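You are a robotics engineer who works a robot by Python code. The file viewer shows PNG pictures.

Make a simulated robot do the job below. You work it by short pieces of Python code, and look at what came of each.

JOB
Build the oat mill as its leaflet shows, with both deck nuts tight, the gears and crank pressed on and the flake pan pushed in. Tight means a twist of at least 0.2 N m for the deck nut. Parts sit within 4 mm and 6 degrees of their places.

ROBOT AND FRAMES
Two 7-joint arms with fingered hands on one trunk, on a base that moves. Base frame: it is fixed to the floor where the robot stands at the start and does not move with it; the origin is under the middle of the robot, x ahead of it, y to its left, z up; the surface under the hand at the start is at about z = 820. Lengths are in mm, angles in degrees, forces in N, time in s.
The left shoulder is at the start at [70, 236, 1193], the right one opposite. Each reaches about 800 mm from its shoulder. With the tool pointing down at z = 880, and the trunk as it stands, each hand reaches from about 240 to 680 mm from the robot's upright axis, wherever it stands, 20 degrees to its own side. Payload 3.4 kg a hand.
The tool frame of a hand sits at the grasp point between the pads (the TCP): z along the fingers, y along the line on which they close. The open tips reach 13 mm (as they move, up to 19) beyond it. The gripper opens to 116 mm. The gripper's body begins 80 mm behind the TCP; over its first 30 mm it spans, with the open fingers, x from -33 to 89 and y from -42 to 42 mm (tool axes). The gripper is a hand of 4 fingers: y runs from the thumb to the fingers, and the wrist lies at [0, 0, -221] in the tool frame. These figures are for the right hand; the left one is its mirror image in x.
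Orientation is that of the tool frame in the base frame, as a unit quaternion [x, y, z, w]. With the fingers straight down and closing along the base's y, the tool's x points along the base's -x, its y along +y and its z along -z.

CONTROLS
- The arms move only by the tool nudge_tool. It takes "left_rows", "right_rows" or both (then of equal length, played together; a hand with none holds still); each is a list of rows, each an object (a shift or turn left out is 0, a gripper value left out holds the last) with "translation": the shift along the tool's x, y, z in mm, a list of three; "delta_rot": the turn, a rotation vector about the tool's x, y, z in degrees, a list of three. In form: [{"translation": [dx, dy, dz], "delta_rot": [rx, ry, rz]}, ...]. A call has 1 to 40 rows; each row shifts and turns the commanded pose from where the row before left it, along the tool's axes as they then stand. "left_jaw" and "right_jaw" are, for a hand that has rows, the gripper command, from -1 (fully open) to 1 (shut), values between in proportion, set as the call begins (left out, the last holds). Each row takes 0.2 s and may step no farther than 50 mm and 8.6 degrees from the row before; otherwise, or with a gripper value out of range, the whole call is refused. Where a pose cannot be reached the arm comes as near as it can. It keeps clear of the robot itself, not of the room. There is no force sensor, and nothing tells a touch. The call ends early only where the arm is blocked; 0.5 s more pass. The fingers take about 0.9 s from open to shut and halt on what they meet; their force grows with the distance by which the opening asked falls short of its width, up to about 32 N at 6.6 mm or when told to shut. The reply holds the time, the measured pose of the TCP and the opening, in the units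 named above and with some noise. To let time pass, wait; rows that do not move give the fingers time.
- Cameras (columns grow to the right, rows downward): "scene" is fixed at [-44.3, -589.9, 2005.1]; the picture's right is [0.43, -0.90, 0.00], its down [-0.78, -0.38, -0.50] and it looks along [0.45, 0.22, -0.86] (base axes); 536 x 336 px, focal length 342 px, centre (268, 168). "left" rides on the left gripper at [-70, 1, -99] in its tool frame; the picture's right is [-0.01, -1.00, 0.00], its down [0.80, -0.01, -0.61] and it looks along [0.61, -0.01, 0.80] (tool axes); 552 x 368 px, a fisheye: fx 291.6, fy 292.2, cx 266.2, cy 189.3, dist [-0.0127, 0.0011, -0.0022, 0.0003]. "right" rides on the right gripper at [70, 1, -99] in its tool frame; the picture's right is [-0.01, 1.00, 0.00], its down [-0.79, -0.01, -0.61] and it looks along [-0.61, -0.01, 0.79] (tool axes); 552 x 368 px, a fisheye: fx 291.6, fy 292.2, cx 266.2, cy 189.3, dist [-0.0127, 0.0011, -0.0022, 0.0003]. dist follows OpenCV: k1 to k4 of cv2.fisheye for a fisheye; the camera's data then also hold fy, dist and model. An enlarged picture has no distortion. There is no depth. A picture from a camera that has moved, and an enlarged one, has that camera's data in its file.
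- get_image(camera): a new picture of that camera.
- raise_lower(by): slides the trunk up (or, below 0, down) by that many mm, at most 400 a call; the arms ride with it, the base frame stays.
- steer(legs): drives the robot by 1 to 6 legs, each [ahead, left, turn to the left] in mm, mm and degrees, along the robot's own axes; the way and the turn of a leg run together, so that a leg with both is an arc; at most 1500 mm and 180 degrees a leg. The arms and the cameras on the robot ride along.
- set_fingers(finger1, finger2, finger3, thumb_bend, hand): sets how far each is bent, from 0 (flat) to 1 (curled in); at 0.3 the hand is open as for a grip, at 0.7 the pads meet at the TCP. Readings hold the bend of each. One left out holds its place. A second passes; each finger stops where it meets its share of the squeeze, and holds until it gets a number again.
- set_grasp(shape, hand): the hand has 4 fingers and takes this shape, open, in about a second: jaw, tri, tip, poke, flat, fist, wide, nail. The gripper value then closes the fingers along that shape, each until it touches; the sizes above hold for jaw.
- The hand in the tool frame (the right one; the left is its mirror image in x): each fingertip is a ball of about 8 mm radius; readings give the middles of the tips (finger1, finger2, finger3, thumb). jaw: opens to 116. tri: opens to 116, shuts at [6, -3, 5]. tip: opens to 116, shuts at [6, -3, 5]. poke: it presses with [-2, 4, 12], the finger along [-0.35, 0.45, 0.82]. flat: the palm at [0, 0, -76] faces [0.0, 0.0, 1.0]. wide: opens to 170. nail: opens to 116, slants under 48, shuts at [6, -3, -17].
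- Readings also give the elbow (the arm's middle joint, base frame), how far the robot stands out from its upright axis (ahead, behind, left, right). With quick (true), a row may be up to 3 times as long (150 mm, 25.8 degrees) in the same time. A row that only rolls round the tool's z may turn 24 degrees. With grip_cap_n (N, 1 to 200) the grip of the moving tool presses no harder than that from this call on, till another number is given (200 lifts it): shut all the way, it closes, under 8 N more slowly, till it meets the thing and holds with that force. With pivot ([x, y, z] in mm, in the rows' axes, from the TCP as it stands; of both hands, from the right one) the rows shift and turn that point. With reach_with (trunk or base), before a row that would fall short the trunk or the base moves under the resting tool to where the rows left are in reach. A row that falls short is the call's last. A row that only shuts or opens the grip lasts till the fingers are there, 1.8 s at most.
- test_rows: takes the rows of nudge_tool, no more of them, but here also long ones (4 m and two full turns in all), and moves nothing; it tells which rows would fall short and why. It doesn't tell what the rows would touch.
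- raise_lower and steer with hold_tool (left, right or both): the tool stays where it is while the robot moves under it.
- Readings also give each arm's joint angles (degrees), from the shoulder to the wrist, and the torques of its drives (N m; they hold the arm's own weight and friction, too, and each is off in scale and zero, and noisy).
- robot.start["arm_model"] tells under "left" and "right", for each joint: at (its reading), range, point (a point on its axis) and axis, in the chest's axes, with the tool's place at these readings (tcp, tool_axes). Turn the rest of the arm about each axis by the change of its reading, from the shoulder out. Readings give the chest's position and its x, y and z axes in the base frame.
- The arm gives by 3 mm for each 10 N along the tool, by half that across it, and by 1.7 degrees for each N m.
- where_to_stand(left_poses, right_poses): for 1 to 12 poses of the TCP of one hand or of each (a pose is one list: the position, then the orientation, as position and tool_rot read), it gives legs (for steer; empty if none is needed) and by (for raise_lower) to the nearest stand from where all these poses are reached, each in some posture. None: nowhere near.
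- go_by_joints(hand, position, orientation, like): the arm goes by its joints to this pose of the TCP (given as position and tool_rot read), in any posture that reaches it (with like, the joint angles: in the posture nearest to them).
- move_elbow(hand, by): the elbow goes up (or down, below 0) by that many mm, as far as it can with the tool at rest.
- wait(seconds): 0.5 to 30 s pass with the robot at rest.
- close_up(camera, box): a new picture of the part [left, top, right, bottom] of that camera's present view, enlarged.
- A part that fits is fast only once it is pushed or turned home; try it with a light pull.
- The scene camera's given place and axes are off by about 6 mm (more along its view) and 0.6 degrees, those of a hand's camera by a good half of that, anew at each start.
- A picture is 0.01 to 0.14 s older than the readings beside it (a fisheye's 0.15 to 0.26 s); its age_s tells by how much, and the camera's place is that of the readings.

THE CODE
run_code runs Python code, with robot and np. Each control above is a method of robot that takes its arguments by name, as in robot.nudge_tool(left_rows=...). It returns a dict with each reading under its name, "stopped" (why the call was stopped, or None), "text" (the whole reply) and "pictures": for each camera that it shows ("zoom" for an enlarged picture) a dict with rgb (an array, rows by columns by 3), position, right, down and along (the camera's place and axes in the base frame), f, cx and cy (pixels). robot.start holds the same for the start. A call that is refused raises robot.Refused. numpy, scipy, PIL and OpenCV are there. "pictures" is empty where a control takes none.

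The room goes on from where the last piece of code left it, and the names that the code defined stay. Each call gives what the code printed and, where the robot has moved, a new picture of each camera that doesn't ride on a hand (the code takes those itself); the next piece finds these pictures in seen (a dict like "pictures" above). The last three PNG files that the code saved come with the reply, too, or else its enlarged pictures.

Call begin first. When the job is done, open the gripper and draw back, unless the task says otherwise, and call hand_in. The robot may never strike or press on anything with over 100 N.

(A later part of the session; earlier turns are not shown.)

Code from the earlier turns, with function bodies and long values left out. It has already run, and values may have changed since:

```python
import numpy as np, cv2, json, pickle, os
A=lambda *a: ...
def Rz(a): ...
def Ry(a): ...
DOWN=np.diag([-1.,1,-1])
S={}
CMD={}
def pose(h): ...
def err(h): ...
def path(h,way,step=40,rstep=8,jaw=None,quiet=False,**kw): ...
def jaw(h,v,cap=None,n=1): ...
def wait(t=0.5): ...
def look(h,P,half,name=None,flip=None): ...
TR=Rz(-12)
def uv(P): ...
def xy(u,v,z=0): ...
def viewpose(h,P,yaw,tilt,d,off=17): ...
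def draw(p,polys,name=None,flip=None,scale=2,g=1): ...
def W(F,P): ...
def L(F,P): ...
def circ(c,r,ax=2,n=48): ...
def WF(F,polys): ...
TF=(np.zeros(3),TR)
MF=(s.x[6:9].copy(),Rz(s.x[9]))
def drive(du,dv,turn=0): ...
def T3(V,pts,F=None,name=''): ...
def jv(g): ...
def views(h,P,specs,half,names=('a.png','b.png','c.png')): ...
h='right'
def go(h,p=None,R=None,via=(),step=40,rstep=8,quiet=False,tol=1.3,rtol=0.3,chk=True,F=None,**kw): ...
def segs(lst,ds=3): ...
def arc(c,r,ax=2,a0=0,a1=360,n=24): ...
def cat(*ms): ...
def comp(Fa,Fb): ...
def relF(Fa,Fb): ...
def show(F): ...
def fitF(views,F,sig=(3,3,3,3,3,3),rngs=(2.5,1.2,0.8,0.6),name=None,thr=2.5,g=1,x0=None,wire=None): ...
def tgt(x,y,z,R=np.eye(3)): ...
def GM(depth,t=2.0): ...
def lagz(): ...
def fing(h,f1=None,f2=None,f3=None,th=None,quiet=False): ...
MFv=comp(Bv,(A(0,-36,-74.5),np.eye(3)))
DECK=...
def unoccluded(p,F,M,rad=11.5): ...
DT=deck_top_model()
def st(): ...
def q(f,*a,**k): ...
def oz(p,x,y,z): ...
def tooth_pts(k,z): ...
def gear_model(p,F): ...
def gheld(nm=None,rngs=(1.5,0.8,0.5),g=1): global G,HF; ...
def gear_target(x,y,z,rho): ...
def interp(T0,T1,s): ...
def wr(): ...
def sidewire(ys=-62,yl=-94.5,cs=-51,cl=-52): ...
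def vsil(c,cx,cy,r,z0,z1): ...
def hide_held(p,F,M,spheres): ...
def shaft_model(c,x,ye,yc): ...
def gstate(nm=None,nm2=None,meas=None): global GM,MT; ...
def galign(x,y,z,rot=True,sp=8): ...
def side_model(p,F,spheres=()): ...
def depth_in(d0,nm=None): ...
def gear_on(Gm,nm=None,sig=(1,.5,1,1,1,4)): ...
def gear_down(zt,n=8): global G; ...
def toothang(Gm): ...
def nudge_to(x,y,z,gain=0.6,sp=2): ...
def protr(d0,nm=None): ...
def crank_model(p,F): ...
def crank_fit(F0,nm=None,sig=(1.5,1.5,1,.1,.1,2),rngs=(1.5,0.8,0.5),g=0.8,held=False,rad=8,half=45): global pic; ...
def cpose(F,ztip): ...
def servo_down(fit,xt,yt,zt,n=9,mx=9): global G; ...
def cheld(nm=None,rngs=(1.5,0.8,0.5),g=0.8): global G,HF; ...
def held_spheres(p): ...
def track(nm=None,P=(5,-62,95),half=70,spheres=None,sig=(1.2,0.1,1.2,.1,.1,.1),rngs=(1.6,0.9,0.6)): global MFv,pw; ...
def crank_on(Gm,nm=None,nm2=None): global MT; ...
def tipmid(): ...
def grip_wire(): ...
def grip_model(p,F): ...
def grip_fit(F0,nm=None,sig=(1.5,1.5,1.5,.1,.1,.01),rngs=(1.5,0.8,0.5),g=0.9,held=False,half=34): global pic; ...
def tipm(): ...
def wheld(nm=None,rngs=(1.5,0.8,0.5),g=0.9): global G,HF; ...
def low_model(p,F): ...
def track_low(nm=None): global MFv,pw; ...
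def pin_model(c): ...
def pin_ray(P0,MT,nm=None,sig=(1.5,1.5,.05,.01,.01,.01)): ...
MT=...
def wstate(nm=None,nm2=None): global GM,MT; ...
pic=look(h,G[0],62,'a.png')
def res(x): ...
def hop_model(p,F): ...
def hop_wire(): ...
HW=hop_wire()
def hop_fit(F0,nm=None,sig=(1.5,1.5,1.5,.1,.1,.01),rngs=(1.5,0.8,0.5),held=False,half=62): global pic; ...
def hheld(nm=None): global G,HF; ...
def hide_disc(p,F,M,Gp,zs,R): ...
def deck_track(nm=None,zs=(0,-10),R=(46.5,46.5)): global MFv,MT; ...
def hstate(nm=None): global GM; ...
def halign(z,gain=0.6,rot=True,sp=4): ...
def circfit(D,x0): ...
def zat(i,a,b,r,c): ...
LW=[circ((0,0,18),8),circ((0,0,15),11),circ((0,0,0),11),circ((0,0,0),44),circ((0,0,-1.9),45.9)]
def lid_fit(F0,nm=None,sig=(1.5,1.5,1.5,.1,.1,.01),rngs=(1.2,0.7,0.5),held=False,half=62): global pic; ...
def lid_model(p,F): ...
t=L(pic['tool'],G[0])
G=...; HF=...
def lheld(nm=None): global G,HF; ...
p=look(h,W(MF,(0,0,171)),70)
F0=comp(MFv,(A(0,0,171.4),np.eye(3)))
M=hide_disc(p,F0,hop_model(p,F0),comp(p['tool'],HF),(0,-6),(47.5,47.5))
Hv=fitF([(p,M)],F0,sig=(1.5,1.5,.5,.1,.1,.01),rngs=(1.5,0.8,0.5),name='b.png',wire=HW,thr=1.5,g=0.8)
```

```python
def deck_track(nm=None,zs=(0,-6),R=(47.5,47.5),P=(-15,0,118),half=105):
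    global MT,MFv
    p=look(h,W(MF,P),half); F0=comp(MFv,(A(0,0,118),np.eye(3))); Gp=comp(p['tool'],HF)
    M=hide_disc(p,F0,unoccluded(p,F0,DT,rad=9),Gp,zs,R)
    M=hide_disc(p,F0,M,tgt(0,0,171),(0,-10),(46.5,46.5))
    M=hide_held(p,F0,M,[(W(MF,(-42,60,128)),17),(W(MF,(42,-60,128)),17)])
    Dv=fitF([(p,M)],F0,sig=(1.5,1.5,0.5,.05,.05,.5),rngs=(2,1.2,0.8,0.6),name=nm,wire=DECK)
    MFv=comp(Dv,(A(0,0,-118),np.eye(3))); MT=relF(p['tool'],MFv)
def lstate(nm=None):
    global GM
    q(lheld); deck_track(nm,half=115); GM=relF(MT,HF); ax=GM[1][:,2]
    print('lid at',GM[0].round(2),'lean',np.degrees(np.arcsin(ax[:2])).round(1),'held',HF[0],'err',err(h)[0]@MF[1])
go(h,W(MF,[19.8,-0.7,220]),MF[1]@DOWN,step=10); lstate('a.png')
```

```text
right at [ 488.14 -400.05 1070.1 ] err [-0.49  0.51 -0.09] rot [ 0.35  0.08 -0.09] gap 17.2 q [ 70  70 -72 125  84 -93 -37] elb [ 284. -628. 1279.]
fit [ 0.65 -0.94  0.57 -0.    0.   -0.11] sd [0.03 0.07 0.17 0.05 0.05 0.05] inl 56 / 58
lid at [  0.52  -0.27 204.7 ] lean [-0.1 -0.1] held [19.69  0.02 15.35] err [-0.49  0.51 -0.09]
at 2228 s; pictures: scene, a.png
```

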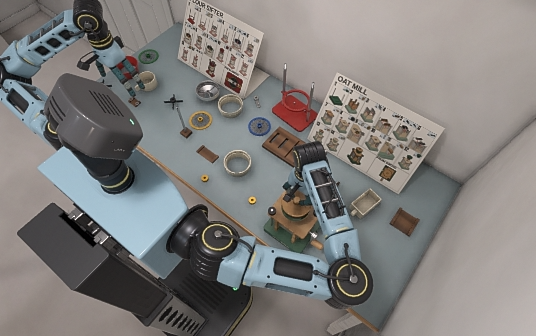

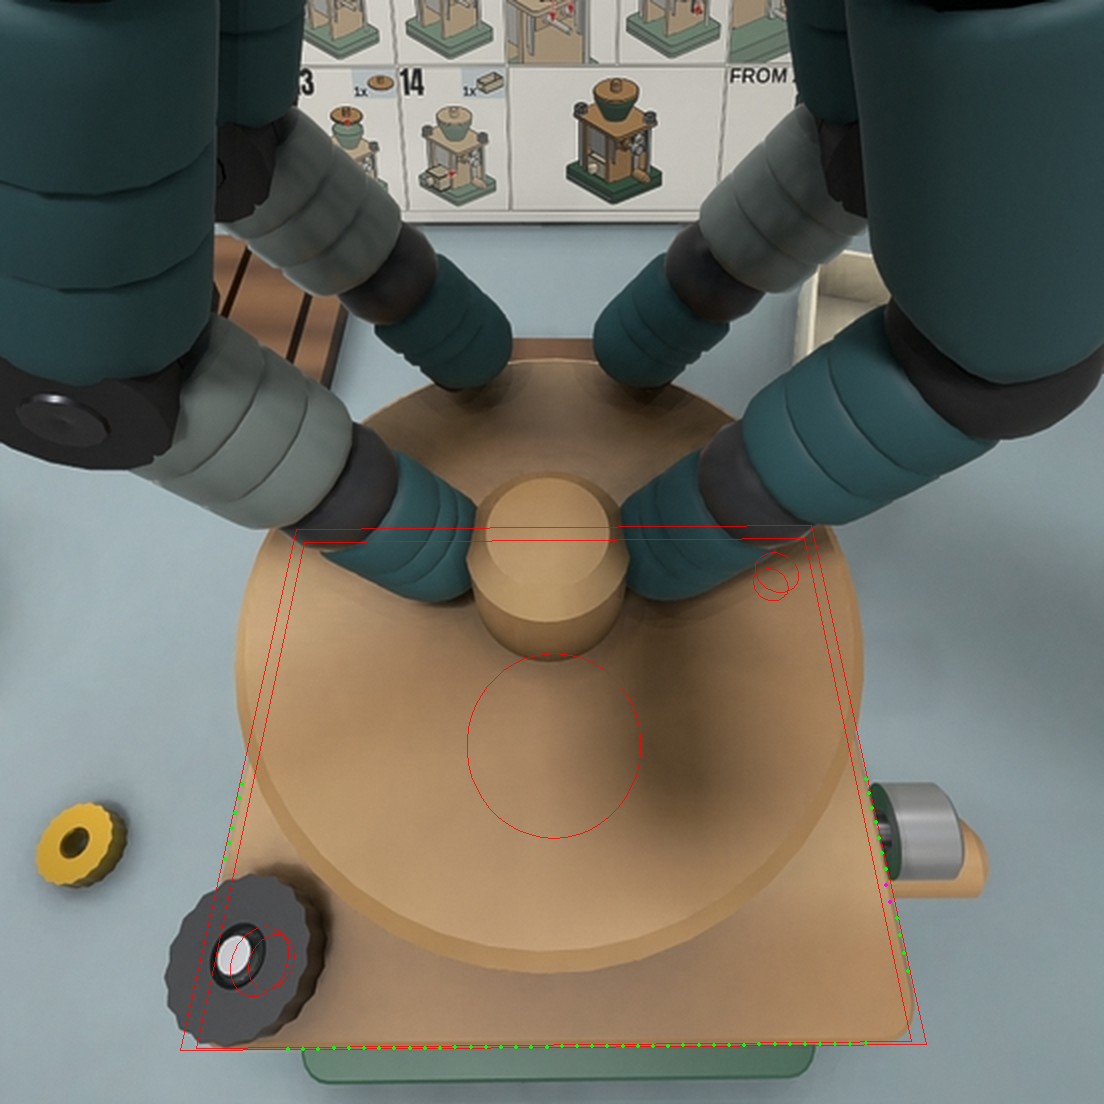

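```python
def lalign(z,gain=0.5,sp=3):
    s=GM[0]; d=A((0.3-s[0])*gain,(-0.75-s[1])*gain,z-s[2])
    path(h,[(CMD[h][0]+MF[1]@d,None)],step=sp,quiet=True)
lalign(192,sp=5); lstate(); lalign(186); lstate()
z0=HF[0][2]
for i in range(8):
    lalign(GM[0][2]-2.2,sp=2); lstate('a.png')
    if lagz()>2.0 or HF[0][2]<z0-0.6: break
```

```text
fit [-0.06 -0.36 -0.93 -0.   -0.    0.09] sd [0.03 0.07 0.15 0.05 0.05 0.05] inl 60 / 62
lid at [  1.28   0.11 193.26] lean [-0.1 -0. ] held [19.7   0.02 15.33] err [0.26 0.17 0.81]
fit [ 0.78  0.15 -0.85 -0.   -0.   -0.07] sd [0.03 0.06 0.13 0.05 0.05 0.05] inl 63 / 65
lid at [ -0.27  -0.44 185.58] lean [-0.1  0. ] held [19.71  0.02 15.29] err [ 0.88  0.93 -0.62]
fit [-0.61 -0.2   0.6   0.    0.   -0.02] sd [0.03 0.06 0.13 0.05 0.05 0.05] inl 62 / 64
lid at [ -0.47  -0.5  183.76] lean [-0.1 -0. ] held [19.71  0.01 15.28] err [-0.54  1.16  0.18]
fit [ 0.64 -0.65 -0.17 -0.   -0.    0.03] sd [0.03 0.06 0.12 0.05 0.05 0.05] inl 66 / 68
lid at [  0.09   0.58 180.89] lean [-0.2 -0.1] held [19.71  0.03 15.29] err [-0.1   1.25 -0.42]
fit [ 0.63  1.35 -0.54  0.   -0.   -0.03] sd [0.03 0.06 0.12 0.05 0.05 0.05] inl 71 / 74
lid at [  0.08   0.56 178.25] lean [-0.1 -0.3] held [19.73 -0.01 15.25] err [ 0.61  3.41 -1.62]
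fit [-1.4  -1.12  0.87 -0.    0.    0.06] sd [0.03 0.06 0.12 0.05 0.05 0.05] inl 66 / 68
lid at [  0.82  -0.07 176.88] lean [-0. -0.] held [19.77 -0.02 15.19] err [-0.3   2.47 -0.12]
fit [-0.49  0.42  0.19  0.   -0.   -0.01] sd [0.03 0.06 0.12 0.05 0.05 0.05] inl 68 / 70
lid at [  1.09  -0.61 176.65] lean [ 0.1 -0. ] held [19.72  0.02 14.82] err [-0.31  2.65  1.68]
fit [ 0.56  0.52  0.45  0.   -0.   -0.04] sd [0.03 0.06 0.12 0.05 0.05 0.05] inl 68 / 70
lid at [  0.98  -0.63 176.81] lean [-0.1 -0. ] held [19.61 -0.03 14.29] err [0.1  3.13 3.08]
at 2234 s; pictures: scene, a.png
```

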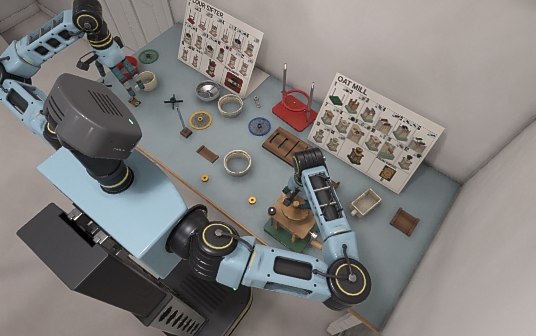

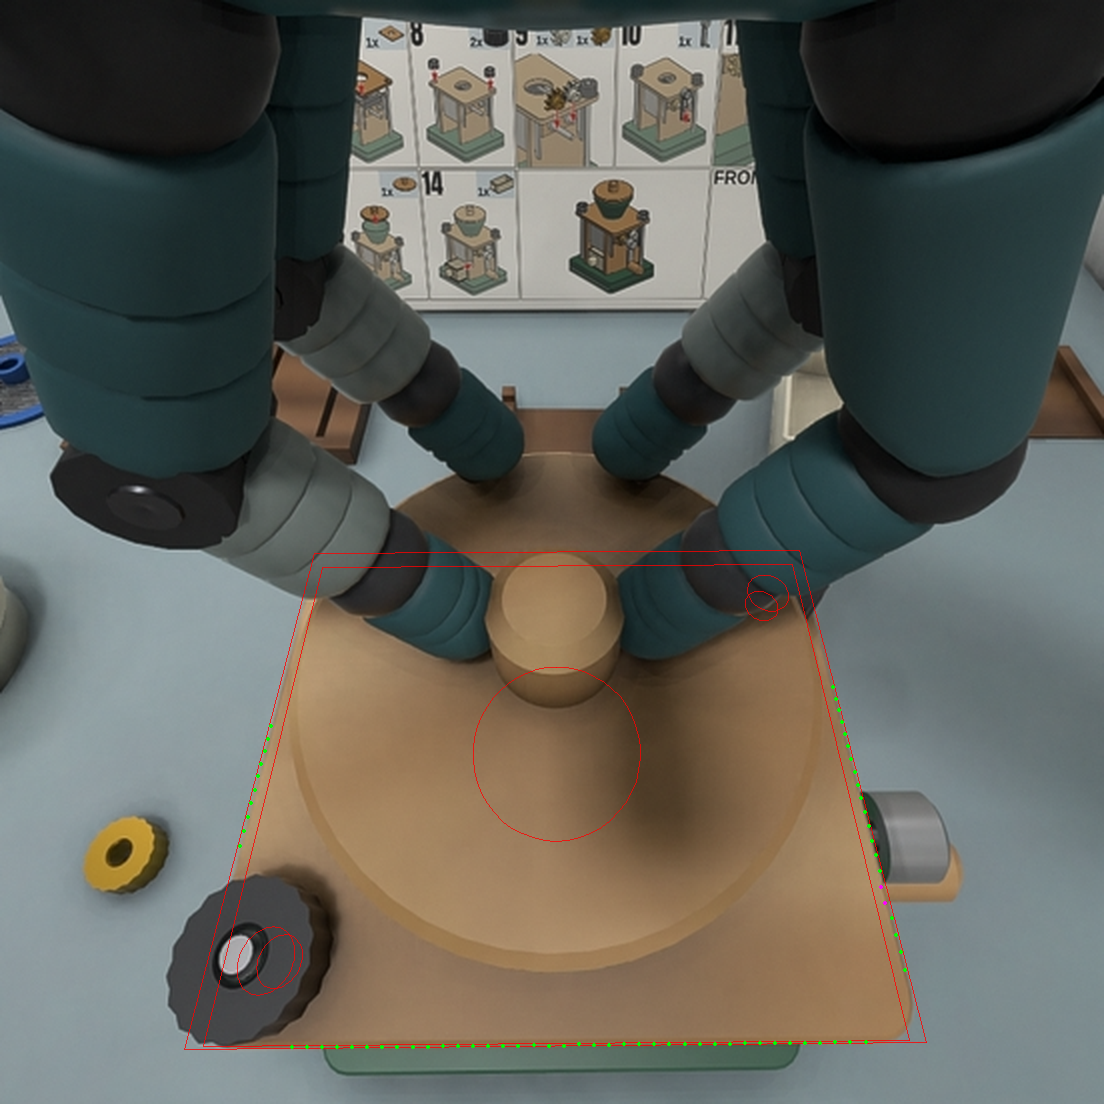

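```python
path(h,[(CMD[h][0]+MF[1]@A(0,1.8,2),None)],step=2,quiet=True)
jaw(h,jv(50),cap=200)
path(h,[(CMD[h][0]+A(0,0,60),None)],step=10,quiet=True)
G=lid_fit(G,None,sig=(1.5,1.5,1.5,3,3,.01)); print('lid in mill',show(relF(MF,G)))
jaw(h,-1)
V=views(h,W(MF,(0,0,160)),[(-60,50,260)],80,names=('a.png',))
```

```text
right gap 32.7 tips [[18.2, 14.3, -0.3], [-19.2, 10.4, -1.5], [-19.1, -11.4, -1.4], [19.3, -22.7, 1.9]]
fit [ 0.8  -0.94 -1.9   1.86 -1.62  0.  ] sd [0.07 0.05 0.2  0.19 0.18 0.01] inl 73 / 92
lid in mill [  1.34  -1.35 174.73] [ 1.9  -1.72 -0.41]
right gap 115.6 tips [[19.1, 65.7, 4.5], [-19.1, 65.7, 4.7], [-18.5, -66.2, 4.7], [19.1, -66.3, 4.8]]
right at [ 408.45 -292.06 1086.5 ] err [ 1.24 -0.26  0.28] rot [-0.15  0.4   0.04] gap 115.7 q [ 105    8 -115  132   87 -113   91] elb [ 438. -391. 1368.]
at 2244 s; pictures: scene, a.png
```

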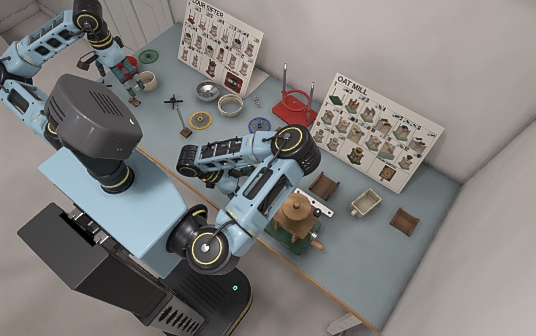

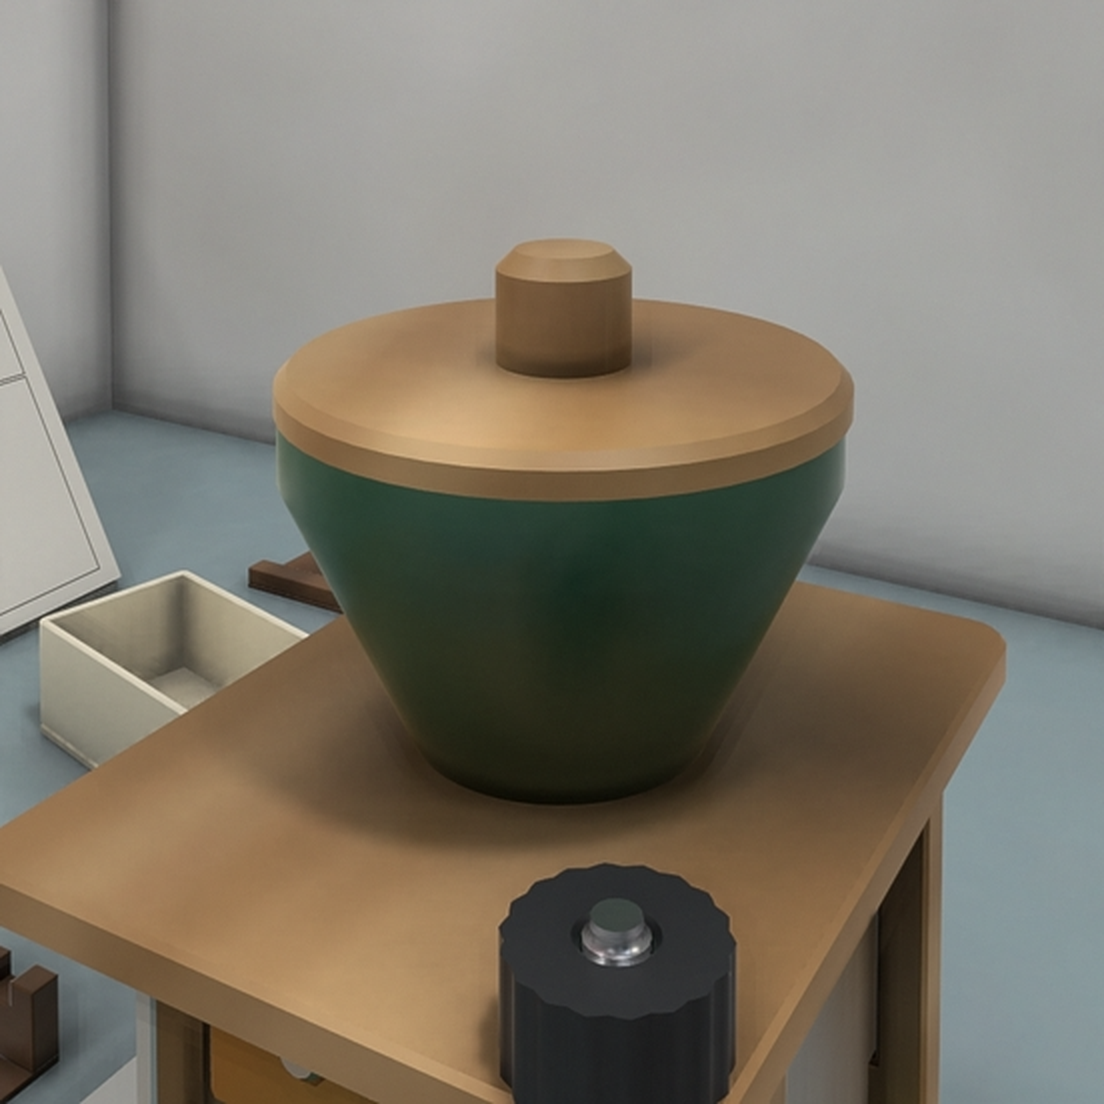

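```python
p=V[0]; F0=tgt(0.8,-0.6,177)
c=L(F0,p['position']); a=np.degrees(np.arctan2(c[1],c[0]))
M=cat(arc((0,0,18),8.05,2,a+100,a+260,12),arc((0,0,15),11,2,a-70,a+70,16),arc((0,0,0),11,2,a-70,a+70,14),arc((0,0,-5.8),45.95,2,a-70,a+70,40),arc((0,0,0),44.1,2,a+110,a+160,14),arc((0,0,0),44.1,2,a+200,a+250,14),segs(vsil(c,0,0,11,3,14),ds=1.5))
Lv=fitF([(p,M)],F0,sig=(1.5,1.5,1.5,3,3,.01),rngs=(2,1,0.6),name=None,thr=1.0); print('lid',show(relF(MF,Lv)))
draw(p,(WF(Lv,LW+[circ((0,0,-5.8),45.95)]),WF(tgt(0,0,118),DECK+[circ((0,0,0),22),circ((0,0,43.4),44.6)])),'a.png')
```

```text
fit [-0.91 -1.68  0.54  0.03  0.02  0.  ] sd [0.2  0.34 0.11 0.08 0.07 0.01] inl 126 / 126
lid [ -0.11  -2.28 177.54] [0.03 0.02 0.  ]
at 2244 s; pictures: a.png
```

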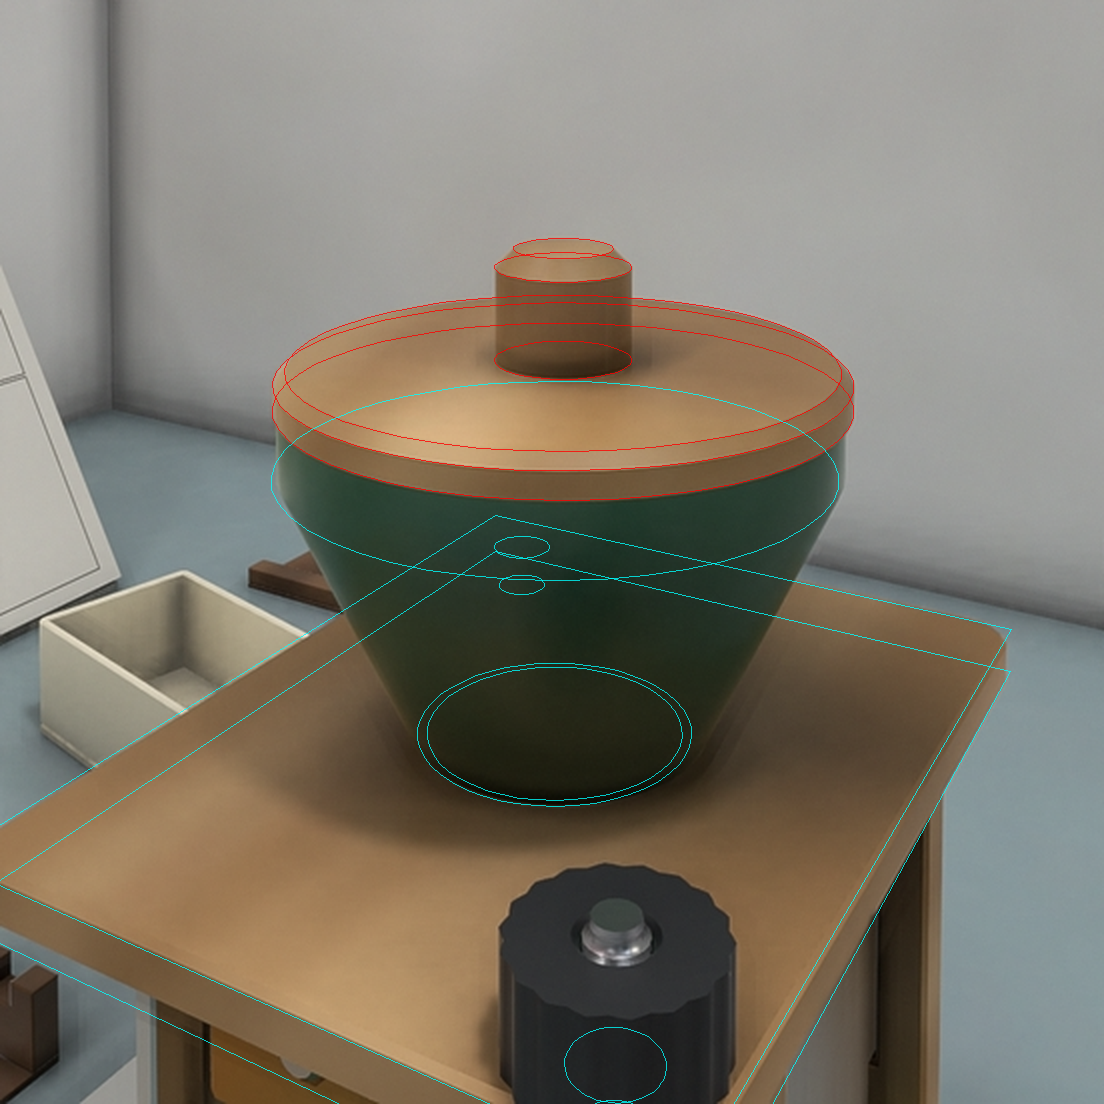

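```python
go(h,xy(480,-260,1150),TR@DOWN,via=[(xy(430,-270,1130),TR@Rz(-40)@Ry(-35)@DOWN)])
drive(50,-10,0.5)
go(h,xy(640,-560,1130),TR@DOWN,via=[(xy(560,-450,1150),TR@DOWN)])
P=xy(700,-560,845)
for sp in [(0,0,240),(-25,30,250),(50,35,250)]:
    pp,R=viewpose(h,P,*sp); print(sp,uv(pp), 'cam',uv(pp+R@A(70,1,-99)),'wrist',uv(pp+R@A(0,0,-221)))
V=views(h,P,[(0,0,250)],75)
```

```text
right at [ 479.48 -259.28 1150.1 ] err [-0.52  0.72  0.1 ] rot [ 0.02  0.23 -0.06] gap 115.7 q [ 113   43 -102  120  107  -85  -15] elb [ 374. -546. 1386.]
robot uv [ 152.16 -155.05] -11.3 stands out [423.0, 263.0, 577.0, 466.0] right [ 529.81 -265.65 1149.4 ] left [ 451.18  210.1  1238.9 ]
right at [ 639.43 -560.61 1129.8 ] err [-0.57 -0.61 -0.2 ] rot [ 0.1  -0.13  0.07] gap 115.7 q [ 108   69 -105   89   96  -91  -71] elb [ 341. -634. 1338.]
(0, 0, 240) [ 685.27 -559.4   970.54] cam [ 615.27 -558.4  1069.54] wrist [ 685.27 -559.4  1191.54]
(-25, 30, 250) [ 624.82 -524.21  952.69] cam [ 525.44 -476.77 1003.43] wrist [ 524.67 -477.51 1144.09]
(50, 35, 250) [ 640.14 -630.3   945.03] cam [ 566.02 -717.08  985.97] wrist [ 558.66 -727.41 1126.06]
right at [ 681.13 -557.67  980.7 ] err [-0.61  1.67  0.8 ] rot [ 0.1  -0.13 -0.06] gap 115.7 q [  93   57 -115   72   99  -69  -76] elb [ 394. -601. 1306.]
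at 2262 s; pictures: scene, a.png
```

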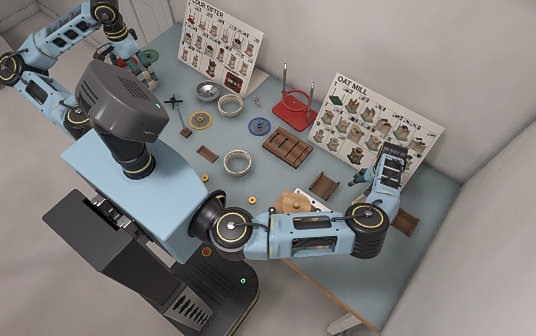

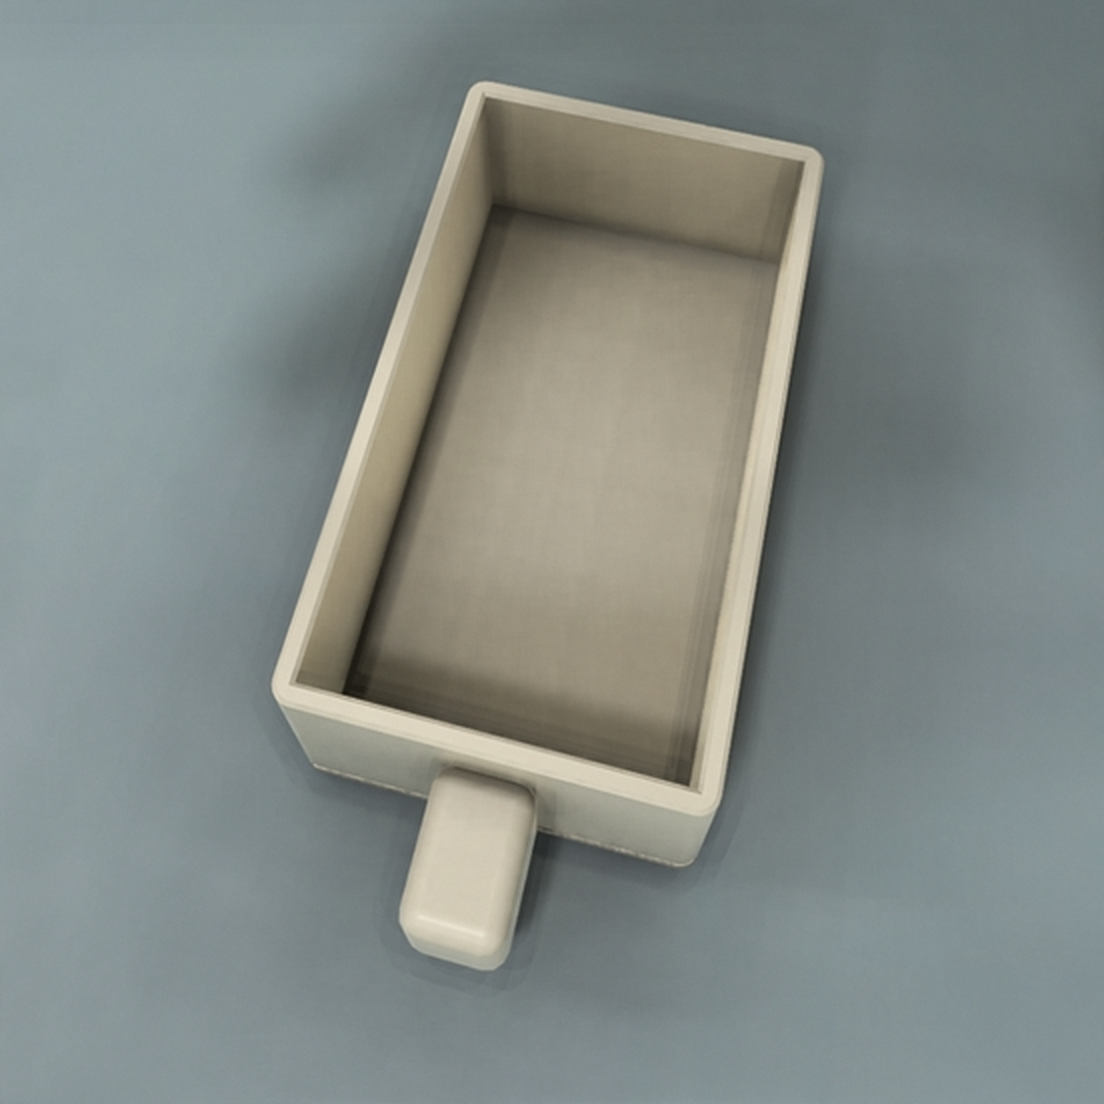

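```python
V=V+views(h,xy(690,-558,845),[(10,20,240),(42,32,240)],75,names=('b.png','c.png'))
```

```text
right at [ 633.58 -566.76  958.8 ] err [-0.4   0.52  0.87] rot [-0.04  0.19  0.25] gap 115.7 q [  92   81 -117  101   79  -46  -75] elb [ 294. -657. 1296.]
right at [ 629.9  -610.99  942.7 ] err [-0.98 -0.56 -0.96] rot [-0.13 -0.11 -0.04] gap 115.7 q [  81   83 -112   82  128  -39 -156] elb [ 278. -656. 1289.]
at 2268 s; pictures: scene, b.png, c.png
```

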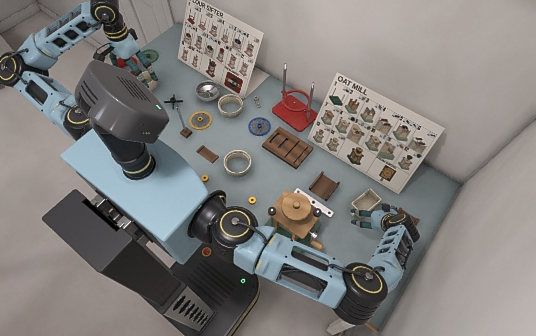

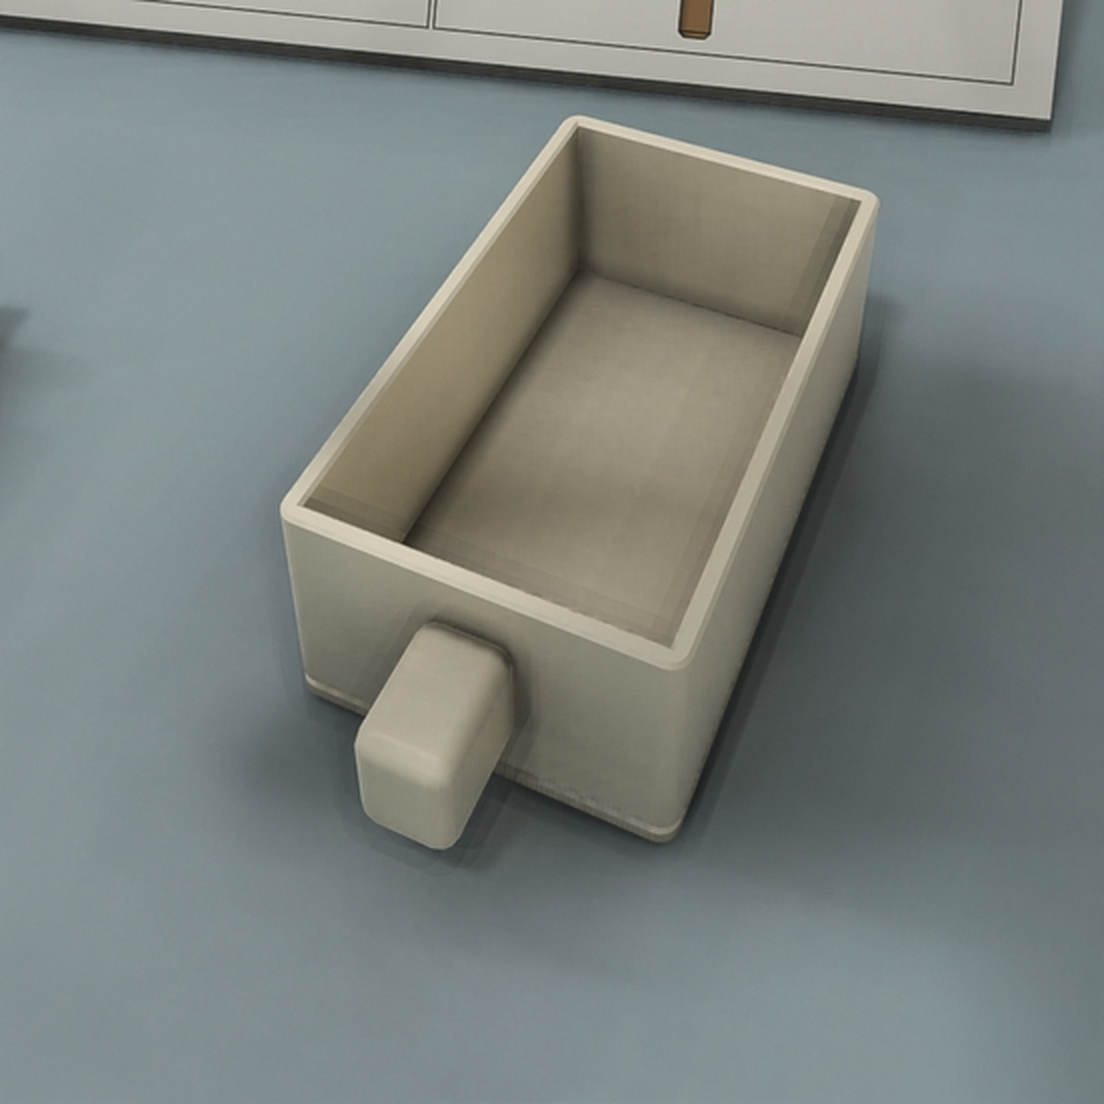

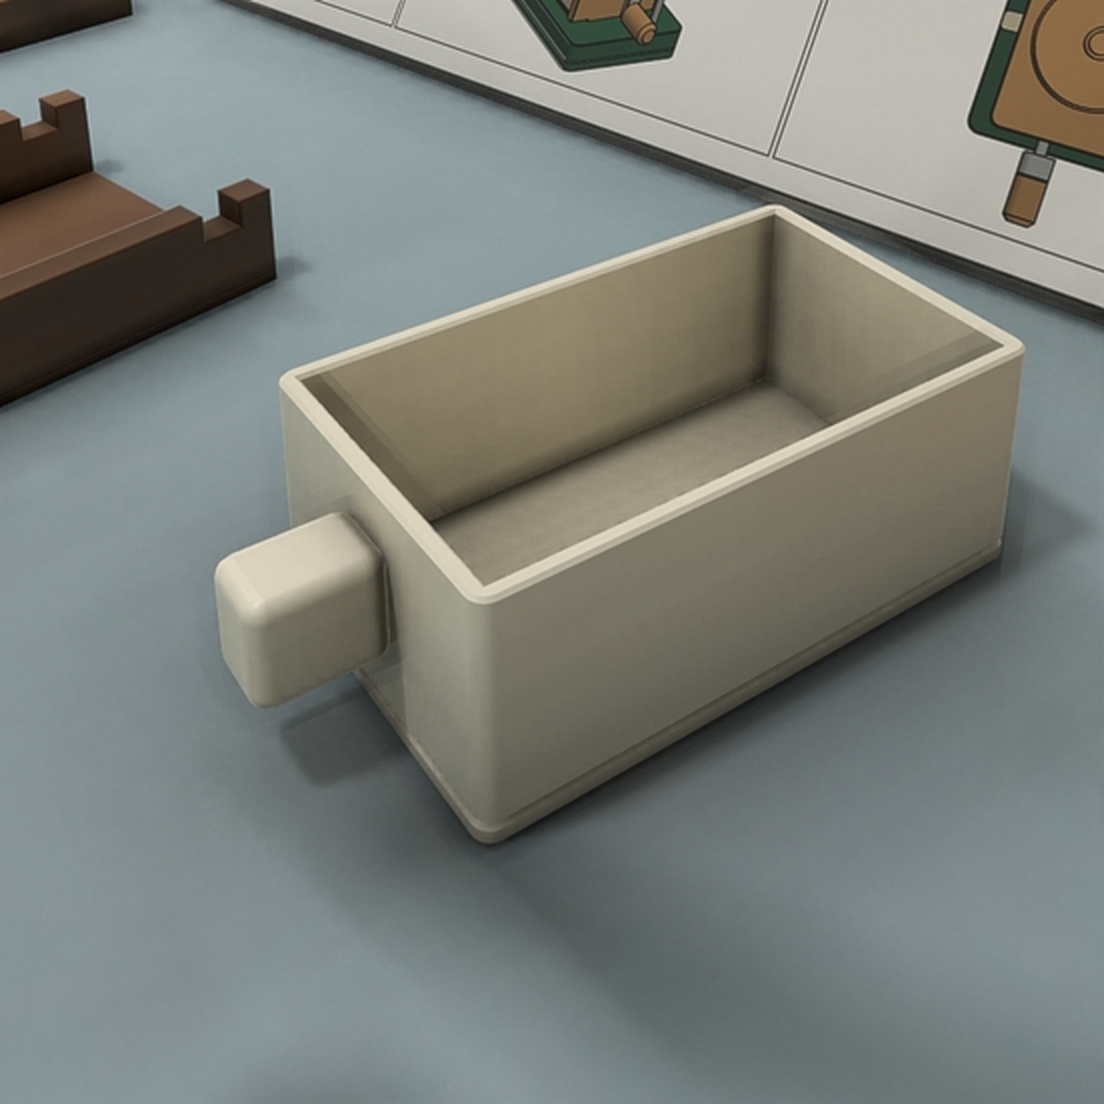

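```python
NL=T3(V,{0:(295,683),1:(303,505),2:(298,379)},name='near left')
NR=T3(V,{0:(700,792),1:(672,649),2:(484,587)},name='near right')
FL=T3(V,{0:(485,96),1:(578,127),2:(776,213)},name='far left')
FR=T3(V,{0:(805,161),1:(862,201),2:(1005,346)},name='far right')
print('inner w',np.linalg.norm(NL-NR),np.linalg.norm(FL-FR),'len',np.linalg.norm(NL-FL),np.linalg.norm(NR-FR))
c=(NL+NR+FL+FR)/4; d=(FL+FR-NL-NR); yaw=np.degrees(np.arctan2(d[1],d[0])); PF=(A(c[0],c[1],820),Rz(yaw)); print(uv(c),yaw+12)
zt=c[2]
for n,(a,b) in dict(left=(365,400),right=(772,480),near=(480,760),far=(640,113)).items(): print(n,L(PF,oz(V[0],a,b,zt-0.8)))
T3(V,{0:(486,932),1:(428,768),2:(257,605)},PF,'knob top near right corner (rounded)')
T3(V,{0:(418,916),1:(370,742),2:(226,570)},PF,'knob top near left corner')
T3(V,{1:(445,848),2:(262,708)},PF,'knob bottom near right')
T3(V,{1:(665,842),2:(487,845)},PF,'bottom near right')
```

```text
near left [ 666.89 -526.79  859.04] res [0.4  0.41 0.04]
near right [ 653.52 -578.51  859.  ] res [0.4  0.32 0.08]
far left [ 758.81 -549.95  858.38] res [0.4  0.28 0.32]
far right [ 745.49 -601.63  858.54] res [0.35 0.26 0.11]
inner w 53.41631134527666 53.36428580203519 len 94.79900568426987 94.83462532925782
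[ 706.18 -564.22  858.74] -14.12661870890716
left [-7.94 30.25 37.94]
right [ -5.91 -29.19  37.94]
near [-50.52   1.37  37.94]
far [50.26  1.33 37.94]
knob top near right corner (rounded) [-67.8   -3.57  29.33] res [0.18 0.25 0.12]
knob top near left corner [-68.14   4.86  29.37] res [0.2  0.27 0.3 ]
knob bottom near right [-69.07  -5.64  14.81] res [0.01 0.01]
bottom near right [-48.9  -28.22  -0.98] res [0.04 0.04]
at 2268 s; pictures: none, as the robot has not moved
```

```python
def rect(x0,x1,y0,y1,z): return np.array([(x0,y0,z),(x1,y0,z),(x1,y1,z),(x0,y1,z),(x0,y0,z)],float)
PW=[rect(-47.3,47.3,-26.7,26.7,38.3),rect(-50.2,50.2,-29.7,29.7,37.6),rect(-50.2,50.2,-29.7,29.7,0),rect(-70,-50,-7,7,30),rect(-70,-50,-7,7,14)]
def pan_model(p,F):
    z=38.3
    l=[((-44,26.7,z),(44,26.7,z)),((-44,-26.7,z),(44,-26.7,z)),((47.3,-24,z),(47.3,24,z)),((-47.3,-24,z),(-47.3,24,z))]
    c=L(F,p['position'])
    if c[0]<-75: l+=[((-50,-25,0.3),(-50,-12,0.3)),((-50,12,0.3),(-50,25,0.3))]
    return segs(l,ds=2)
def pan_fit(F0,nm=None,sig=(1.5,1.5,1,.1,.1,1),rngs=(1.2,0.7,0.5),held=False,half=78,M=None):
    global pic
    pic=p=look(h,W(F0,(-15,0,25)),half)
    if held: F0=comp(p['tool'],HF)
    m=unoccluded(p,F0,pan_model(p,F0),rad=9)
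    if M is not None: m=M(p,F0,m)
    return fitF([(p,m)],F0,sig=sig,rngs=rngs,name=nm,wire=PW,thr=1.2,g=1)
PF=fitF([(p,pan_model(p,PF)) for p in V],PF,sig=(1.5,1.5,1,.1,.1,1),rngs=(1.2,0.7,0.5),name=None); print(show(relF(TF,PF)))
TILT=15
RP=Ry(-TILT)@DOWN; GP=(A(-61.5,0,20.5)-RP@A(19,0,4.5),RP)   # tool in pan frame
print(GP[0],W(GP,(-19,0,4.5)))
T=comp(PF,GP)
go(h,T[0]+A(0,0,75),T[1],via=[(xy(640,-585,960),TR@Rz(15)@Ry(-22)@DOWN)])
jaw(h,jv(86))
G=pan_fit(PF,'a.png'); print(show(relF(G,pic['tool'])))
```

```text
fit [-0.26 -0.13  0.58 -0.12  0.2  -0.16] sd [0.04 0.05 0.04 0.06 0.04 0.05] inl 407 / 462
[ 705.89 -564.28  820.58] [ -0.1    0.21 -14.29]
[-44.31   0.    29.76] [-24.79   0.    30.34]
right at [ 663.18 -552.59  924.3 ] err [ 0.12  0.71 -1.2 ] rot [-0.03  0.15 -0.08] gap 115.7 q [  86   66 -116   90   75  -50  -43] elb [ 357. -628. 1289.]
right gap 85.2 tips [[19.3, 50.7, 5.2], [-19.3, 50.7, 5.0], [-18.9, -49.6, 4.9], [19.2, -51.2, 4.8]]
fit [-0.88  0.6   0.04  0.03  0.31  0.11] sd [0.12 0.06 0.12 0.09 0.06 0.07] inl 139 / 154
[-44.58   0.17 103.92] [  0.1  164.88  -0.21]
at 2274 s; pictures: scene, a.png
```

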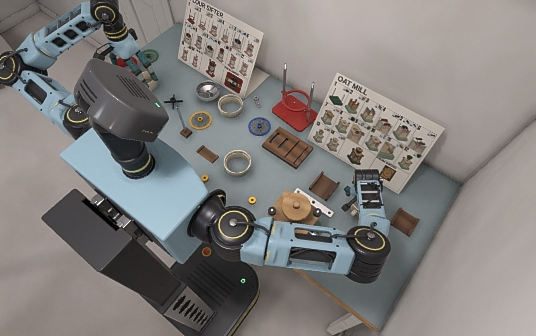

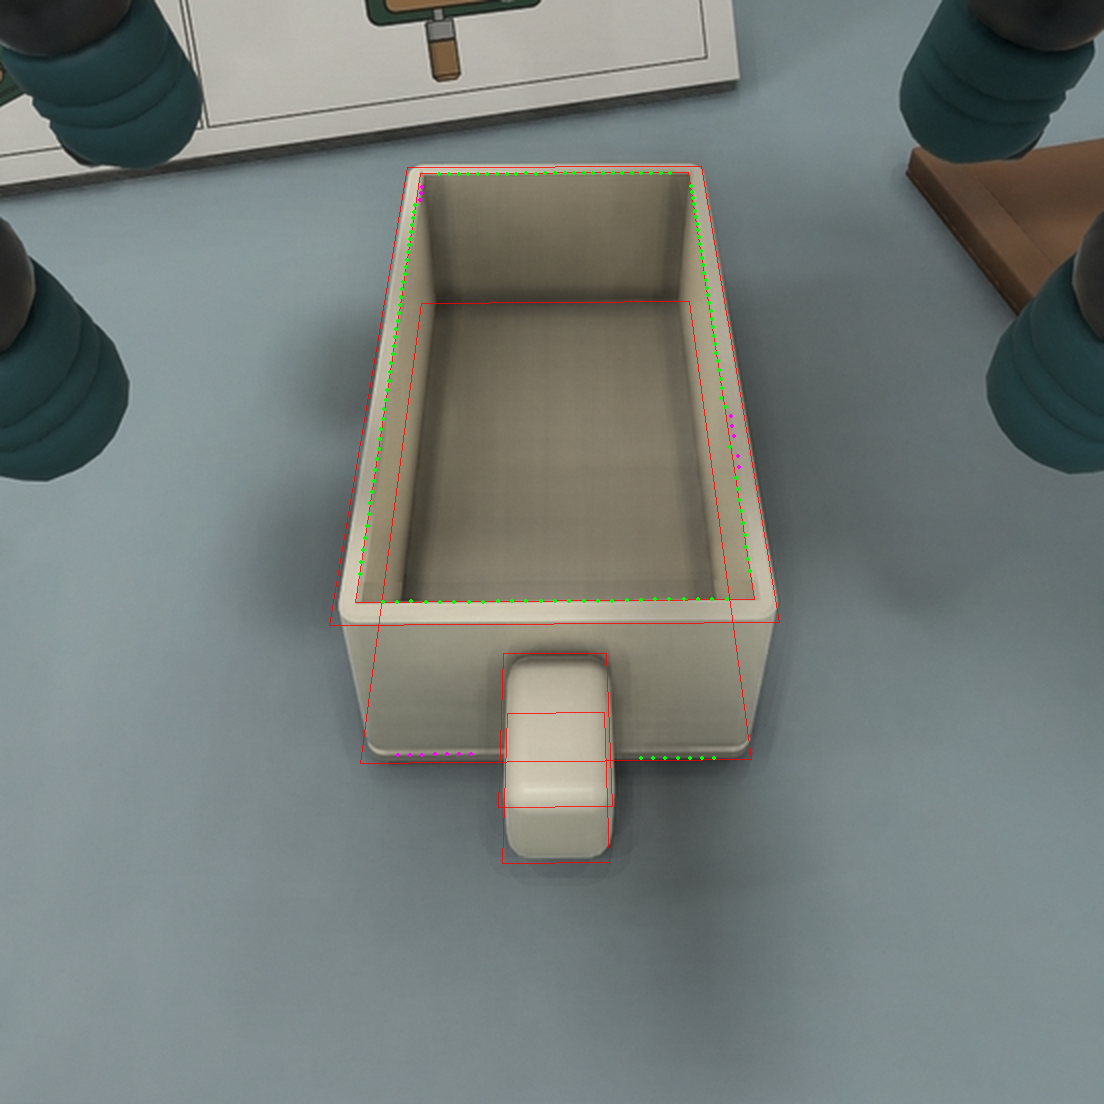

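```python
PWID=29.2
PW=[rect(-47.3,47.3,-26.5,26.5,38.3),rect(-50,50,-PWID,PWID,37.4),rect(-50,50,-PWID,PWID,0),rect(-70,-50,-7,7,30),rect(-70,-50,-7,7,14)]
def pan_model(p,F):
    z=38.3; c=L(F,p['position'])
    l=[((-44,PWID,37.4),(44,PWID,37.4)),((-44,-PWID,37.4),(44,-PWID,37.4)),((47.3,-24,z),(47.3,24,z)),((-47.3,-24,z),(-47.3,24,z)),((-49,PWID,5),(-49,PWID,34)),((-49,-PWID,5),(-49,-PWID,34))]
    l+=[((-68.6,6.9,17),(-68.6,6.9,27)),((-68.6,-6.9,17),(-68.6,-6.9,27))]
    return segs(l,ds=2)
G=pan_fit(G,'a.png',sig=(1.5,1.5,1,.1,.1,1)); print(show(relF(G,pic['tool'])))
for z in (45,20,6):
    cur=relF(G,pic['tool']); e=GP[0]+A(0,0,z)-cur[0]; e[:2]*=0.7
    path(h,[(CMD[h][0]+G[1]@e,None)],step=7,quiet=True)
    G=pan_fit(G,'b.png',sig=(1.5,1.5,1,.1,.1,1)); print(show(relF(G,pic['tool'])),err(h)[0])
```

```text
fit [-0.29 -0.06  0.28  0.03  0.18  0.21] sd [0.17 0.06 0.16 0.09 0.07 0.06] inl 122 / 182
[-44.62   0.44 103.49] [  0.4  164.7   -0.28]
fit [-0.75 -0.21  0.59  0.03  0.2  -0.17] sd [0.14 0.06 0.1  0.09 0.06 0.06] inl 151 / 182
[-44.17   0.55  74.88] [  0.33 164.47  -0.27] [-0.47  0.82  0.33]
fit [ 0.4  -0.82 -0.04  0.01  0.04 -0.04] sd [0.14 0.05 0.08 0.09 0.05 0.06] inl 150 / 182
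[-42.87   1.5   50.33] [  0.31 164.41  -0.41] [2.04 1.37 1.04]
fit [-0.84  0.59 -0.43  0.02 -0.07  0.2 ] sd [0.15 0.05 0.07 0.09 0.05 0.07] inl 141 / 182
[-43.16  -0.72  34.81] [  0.46 164.53  -0.37] [ 1.21  0.37 -0.62]
at 2277 s; pictures: scene, a.png, b.png
```

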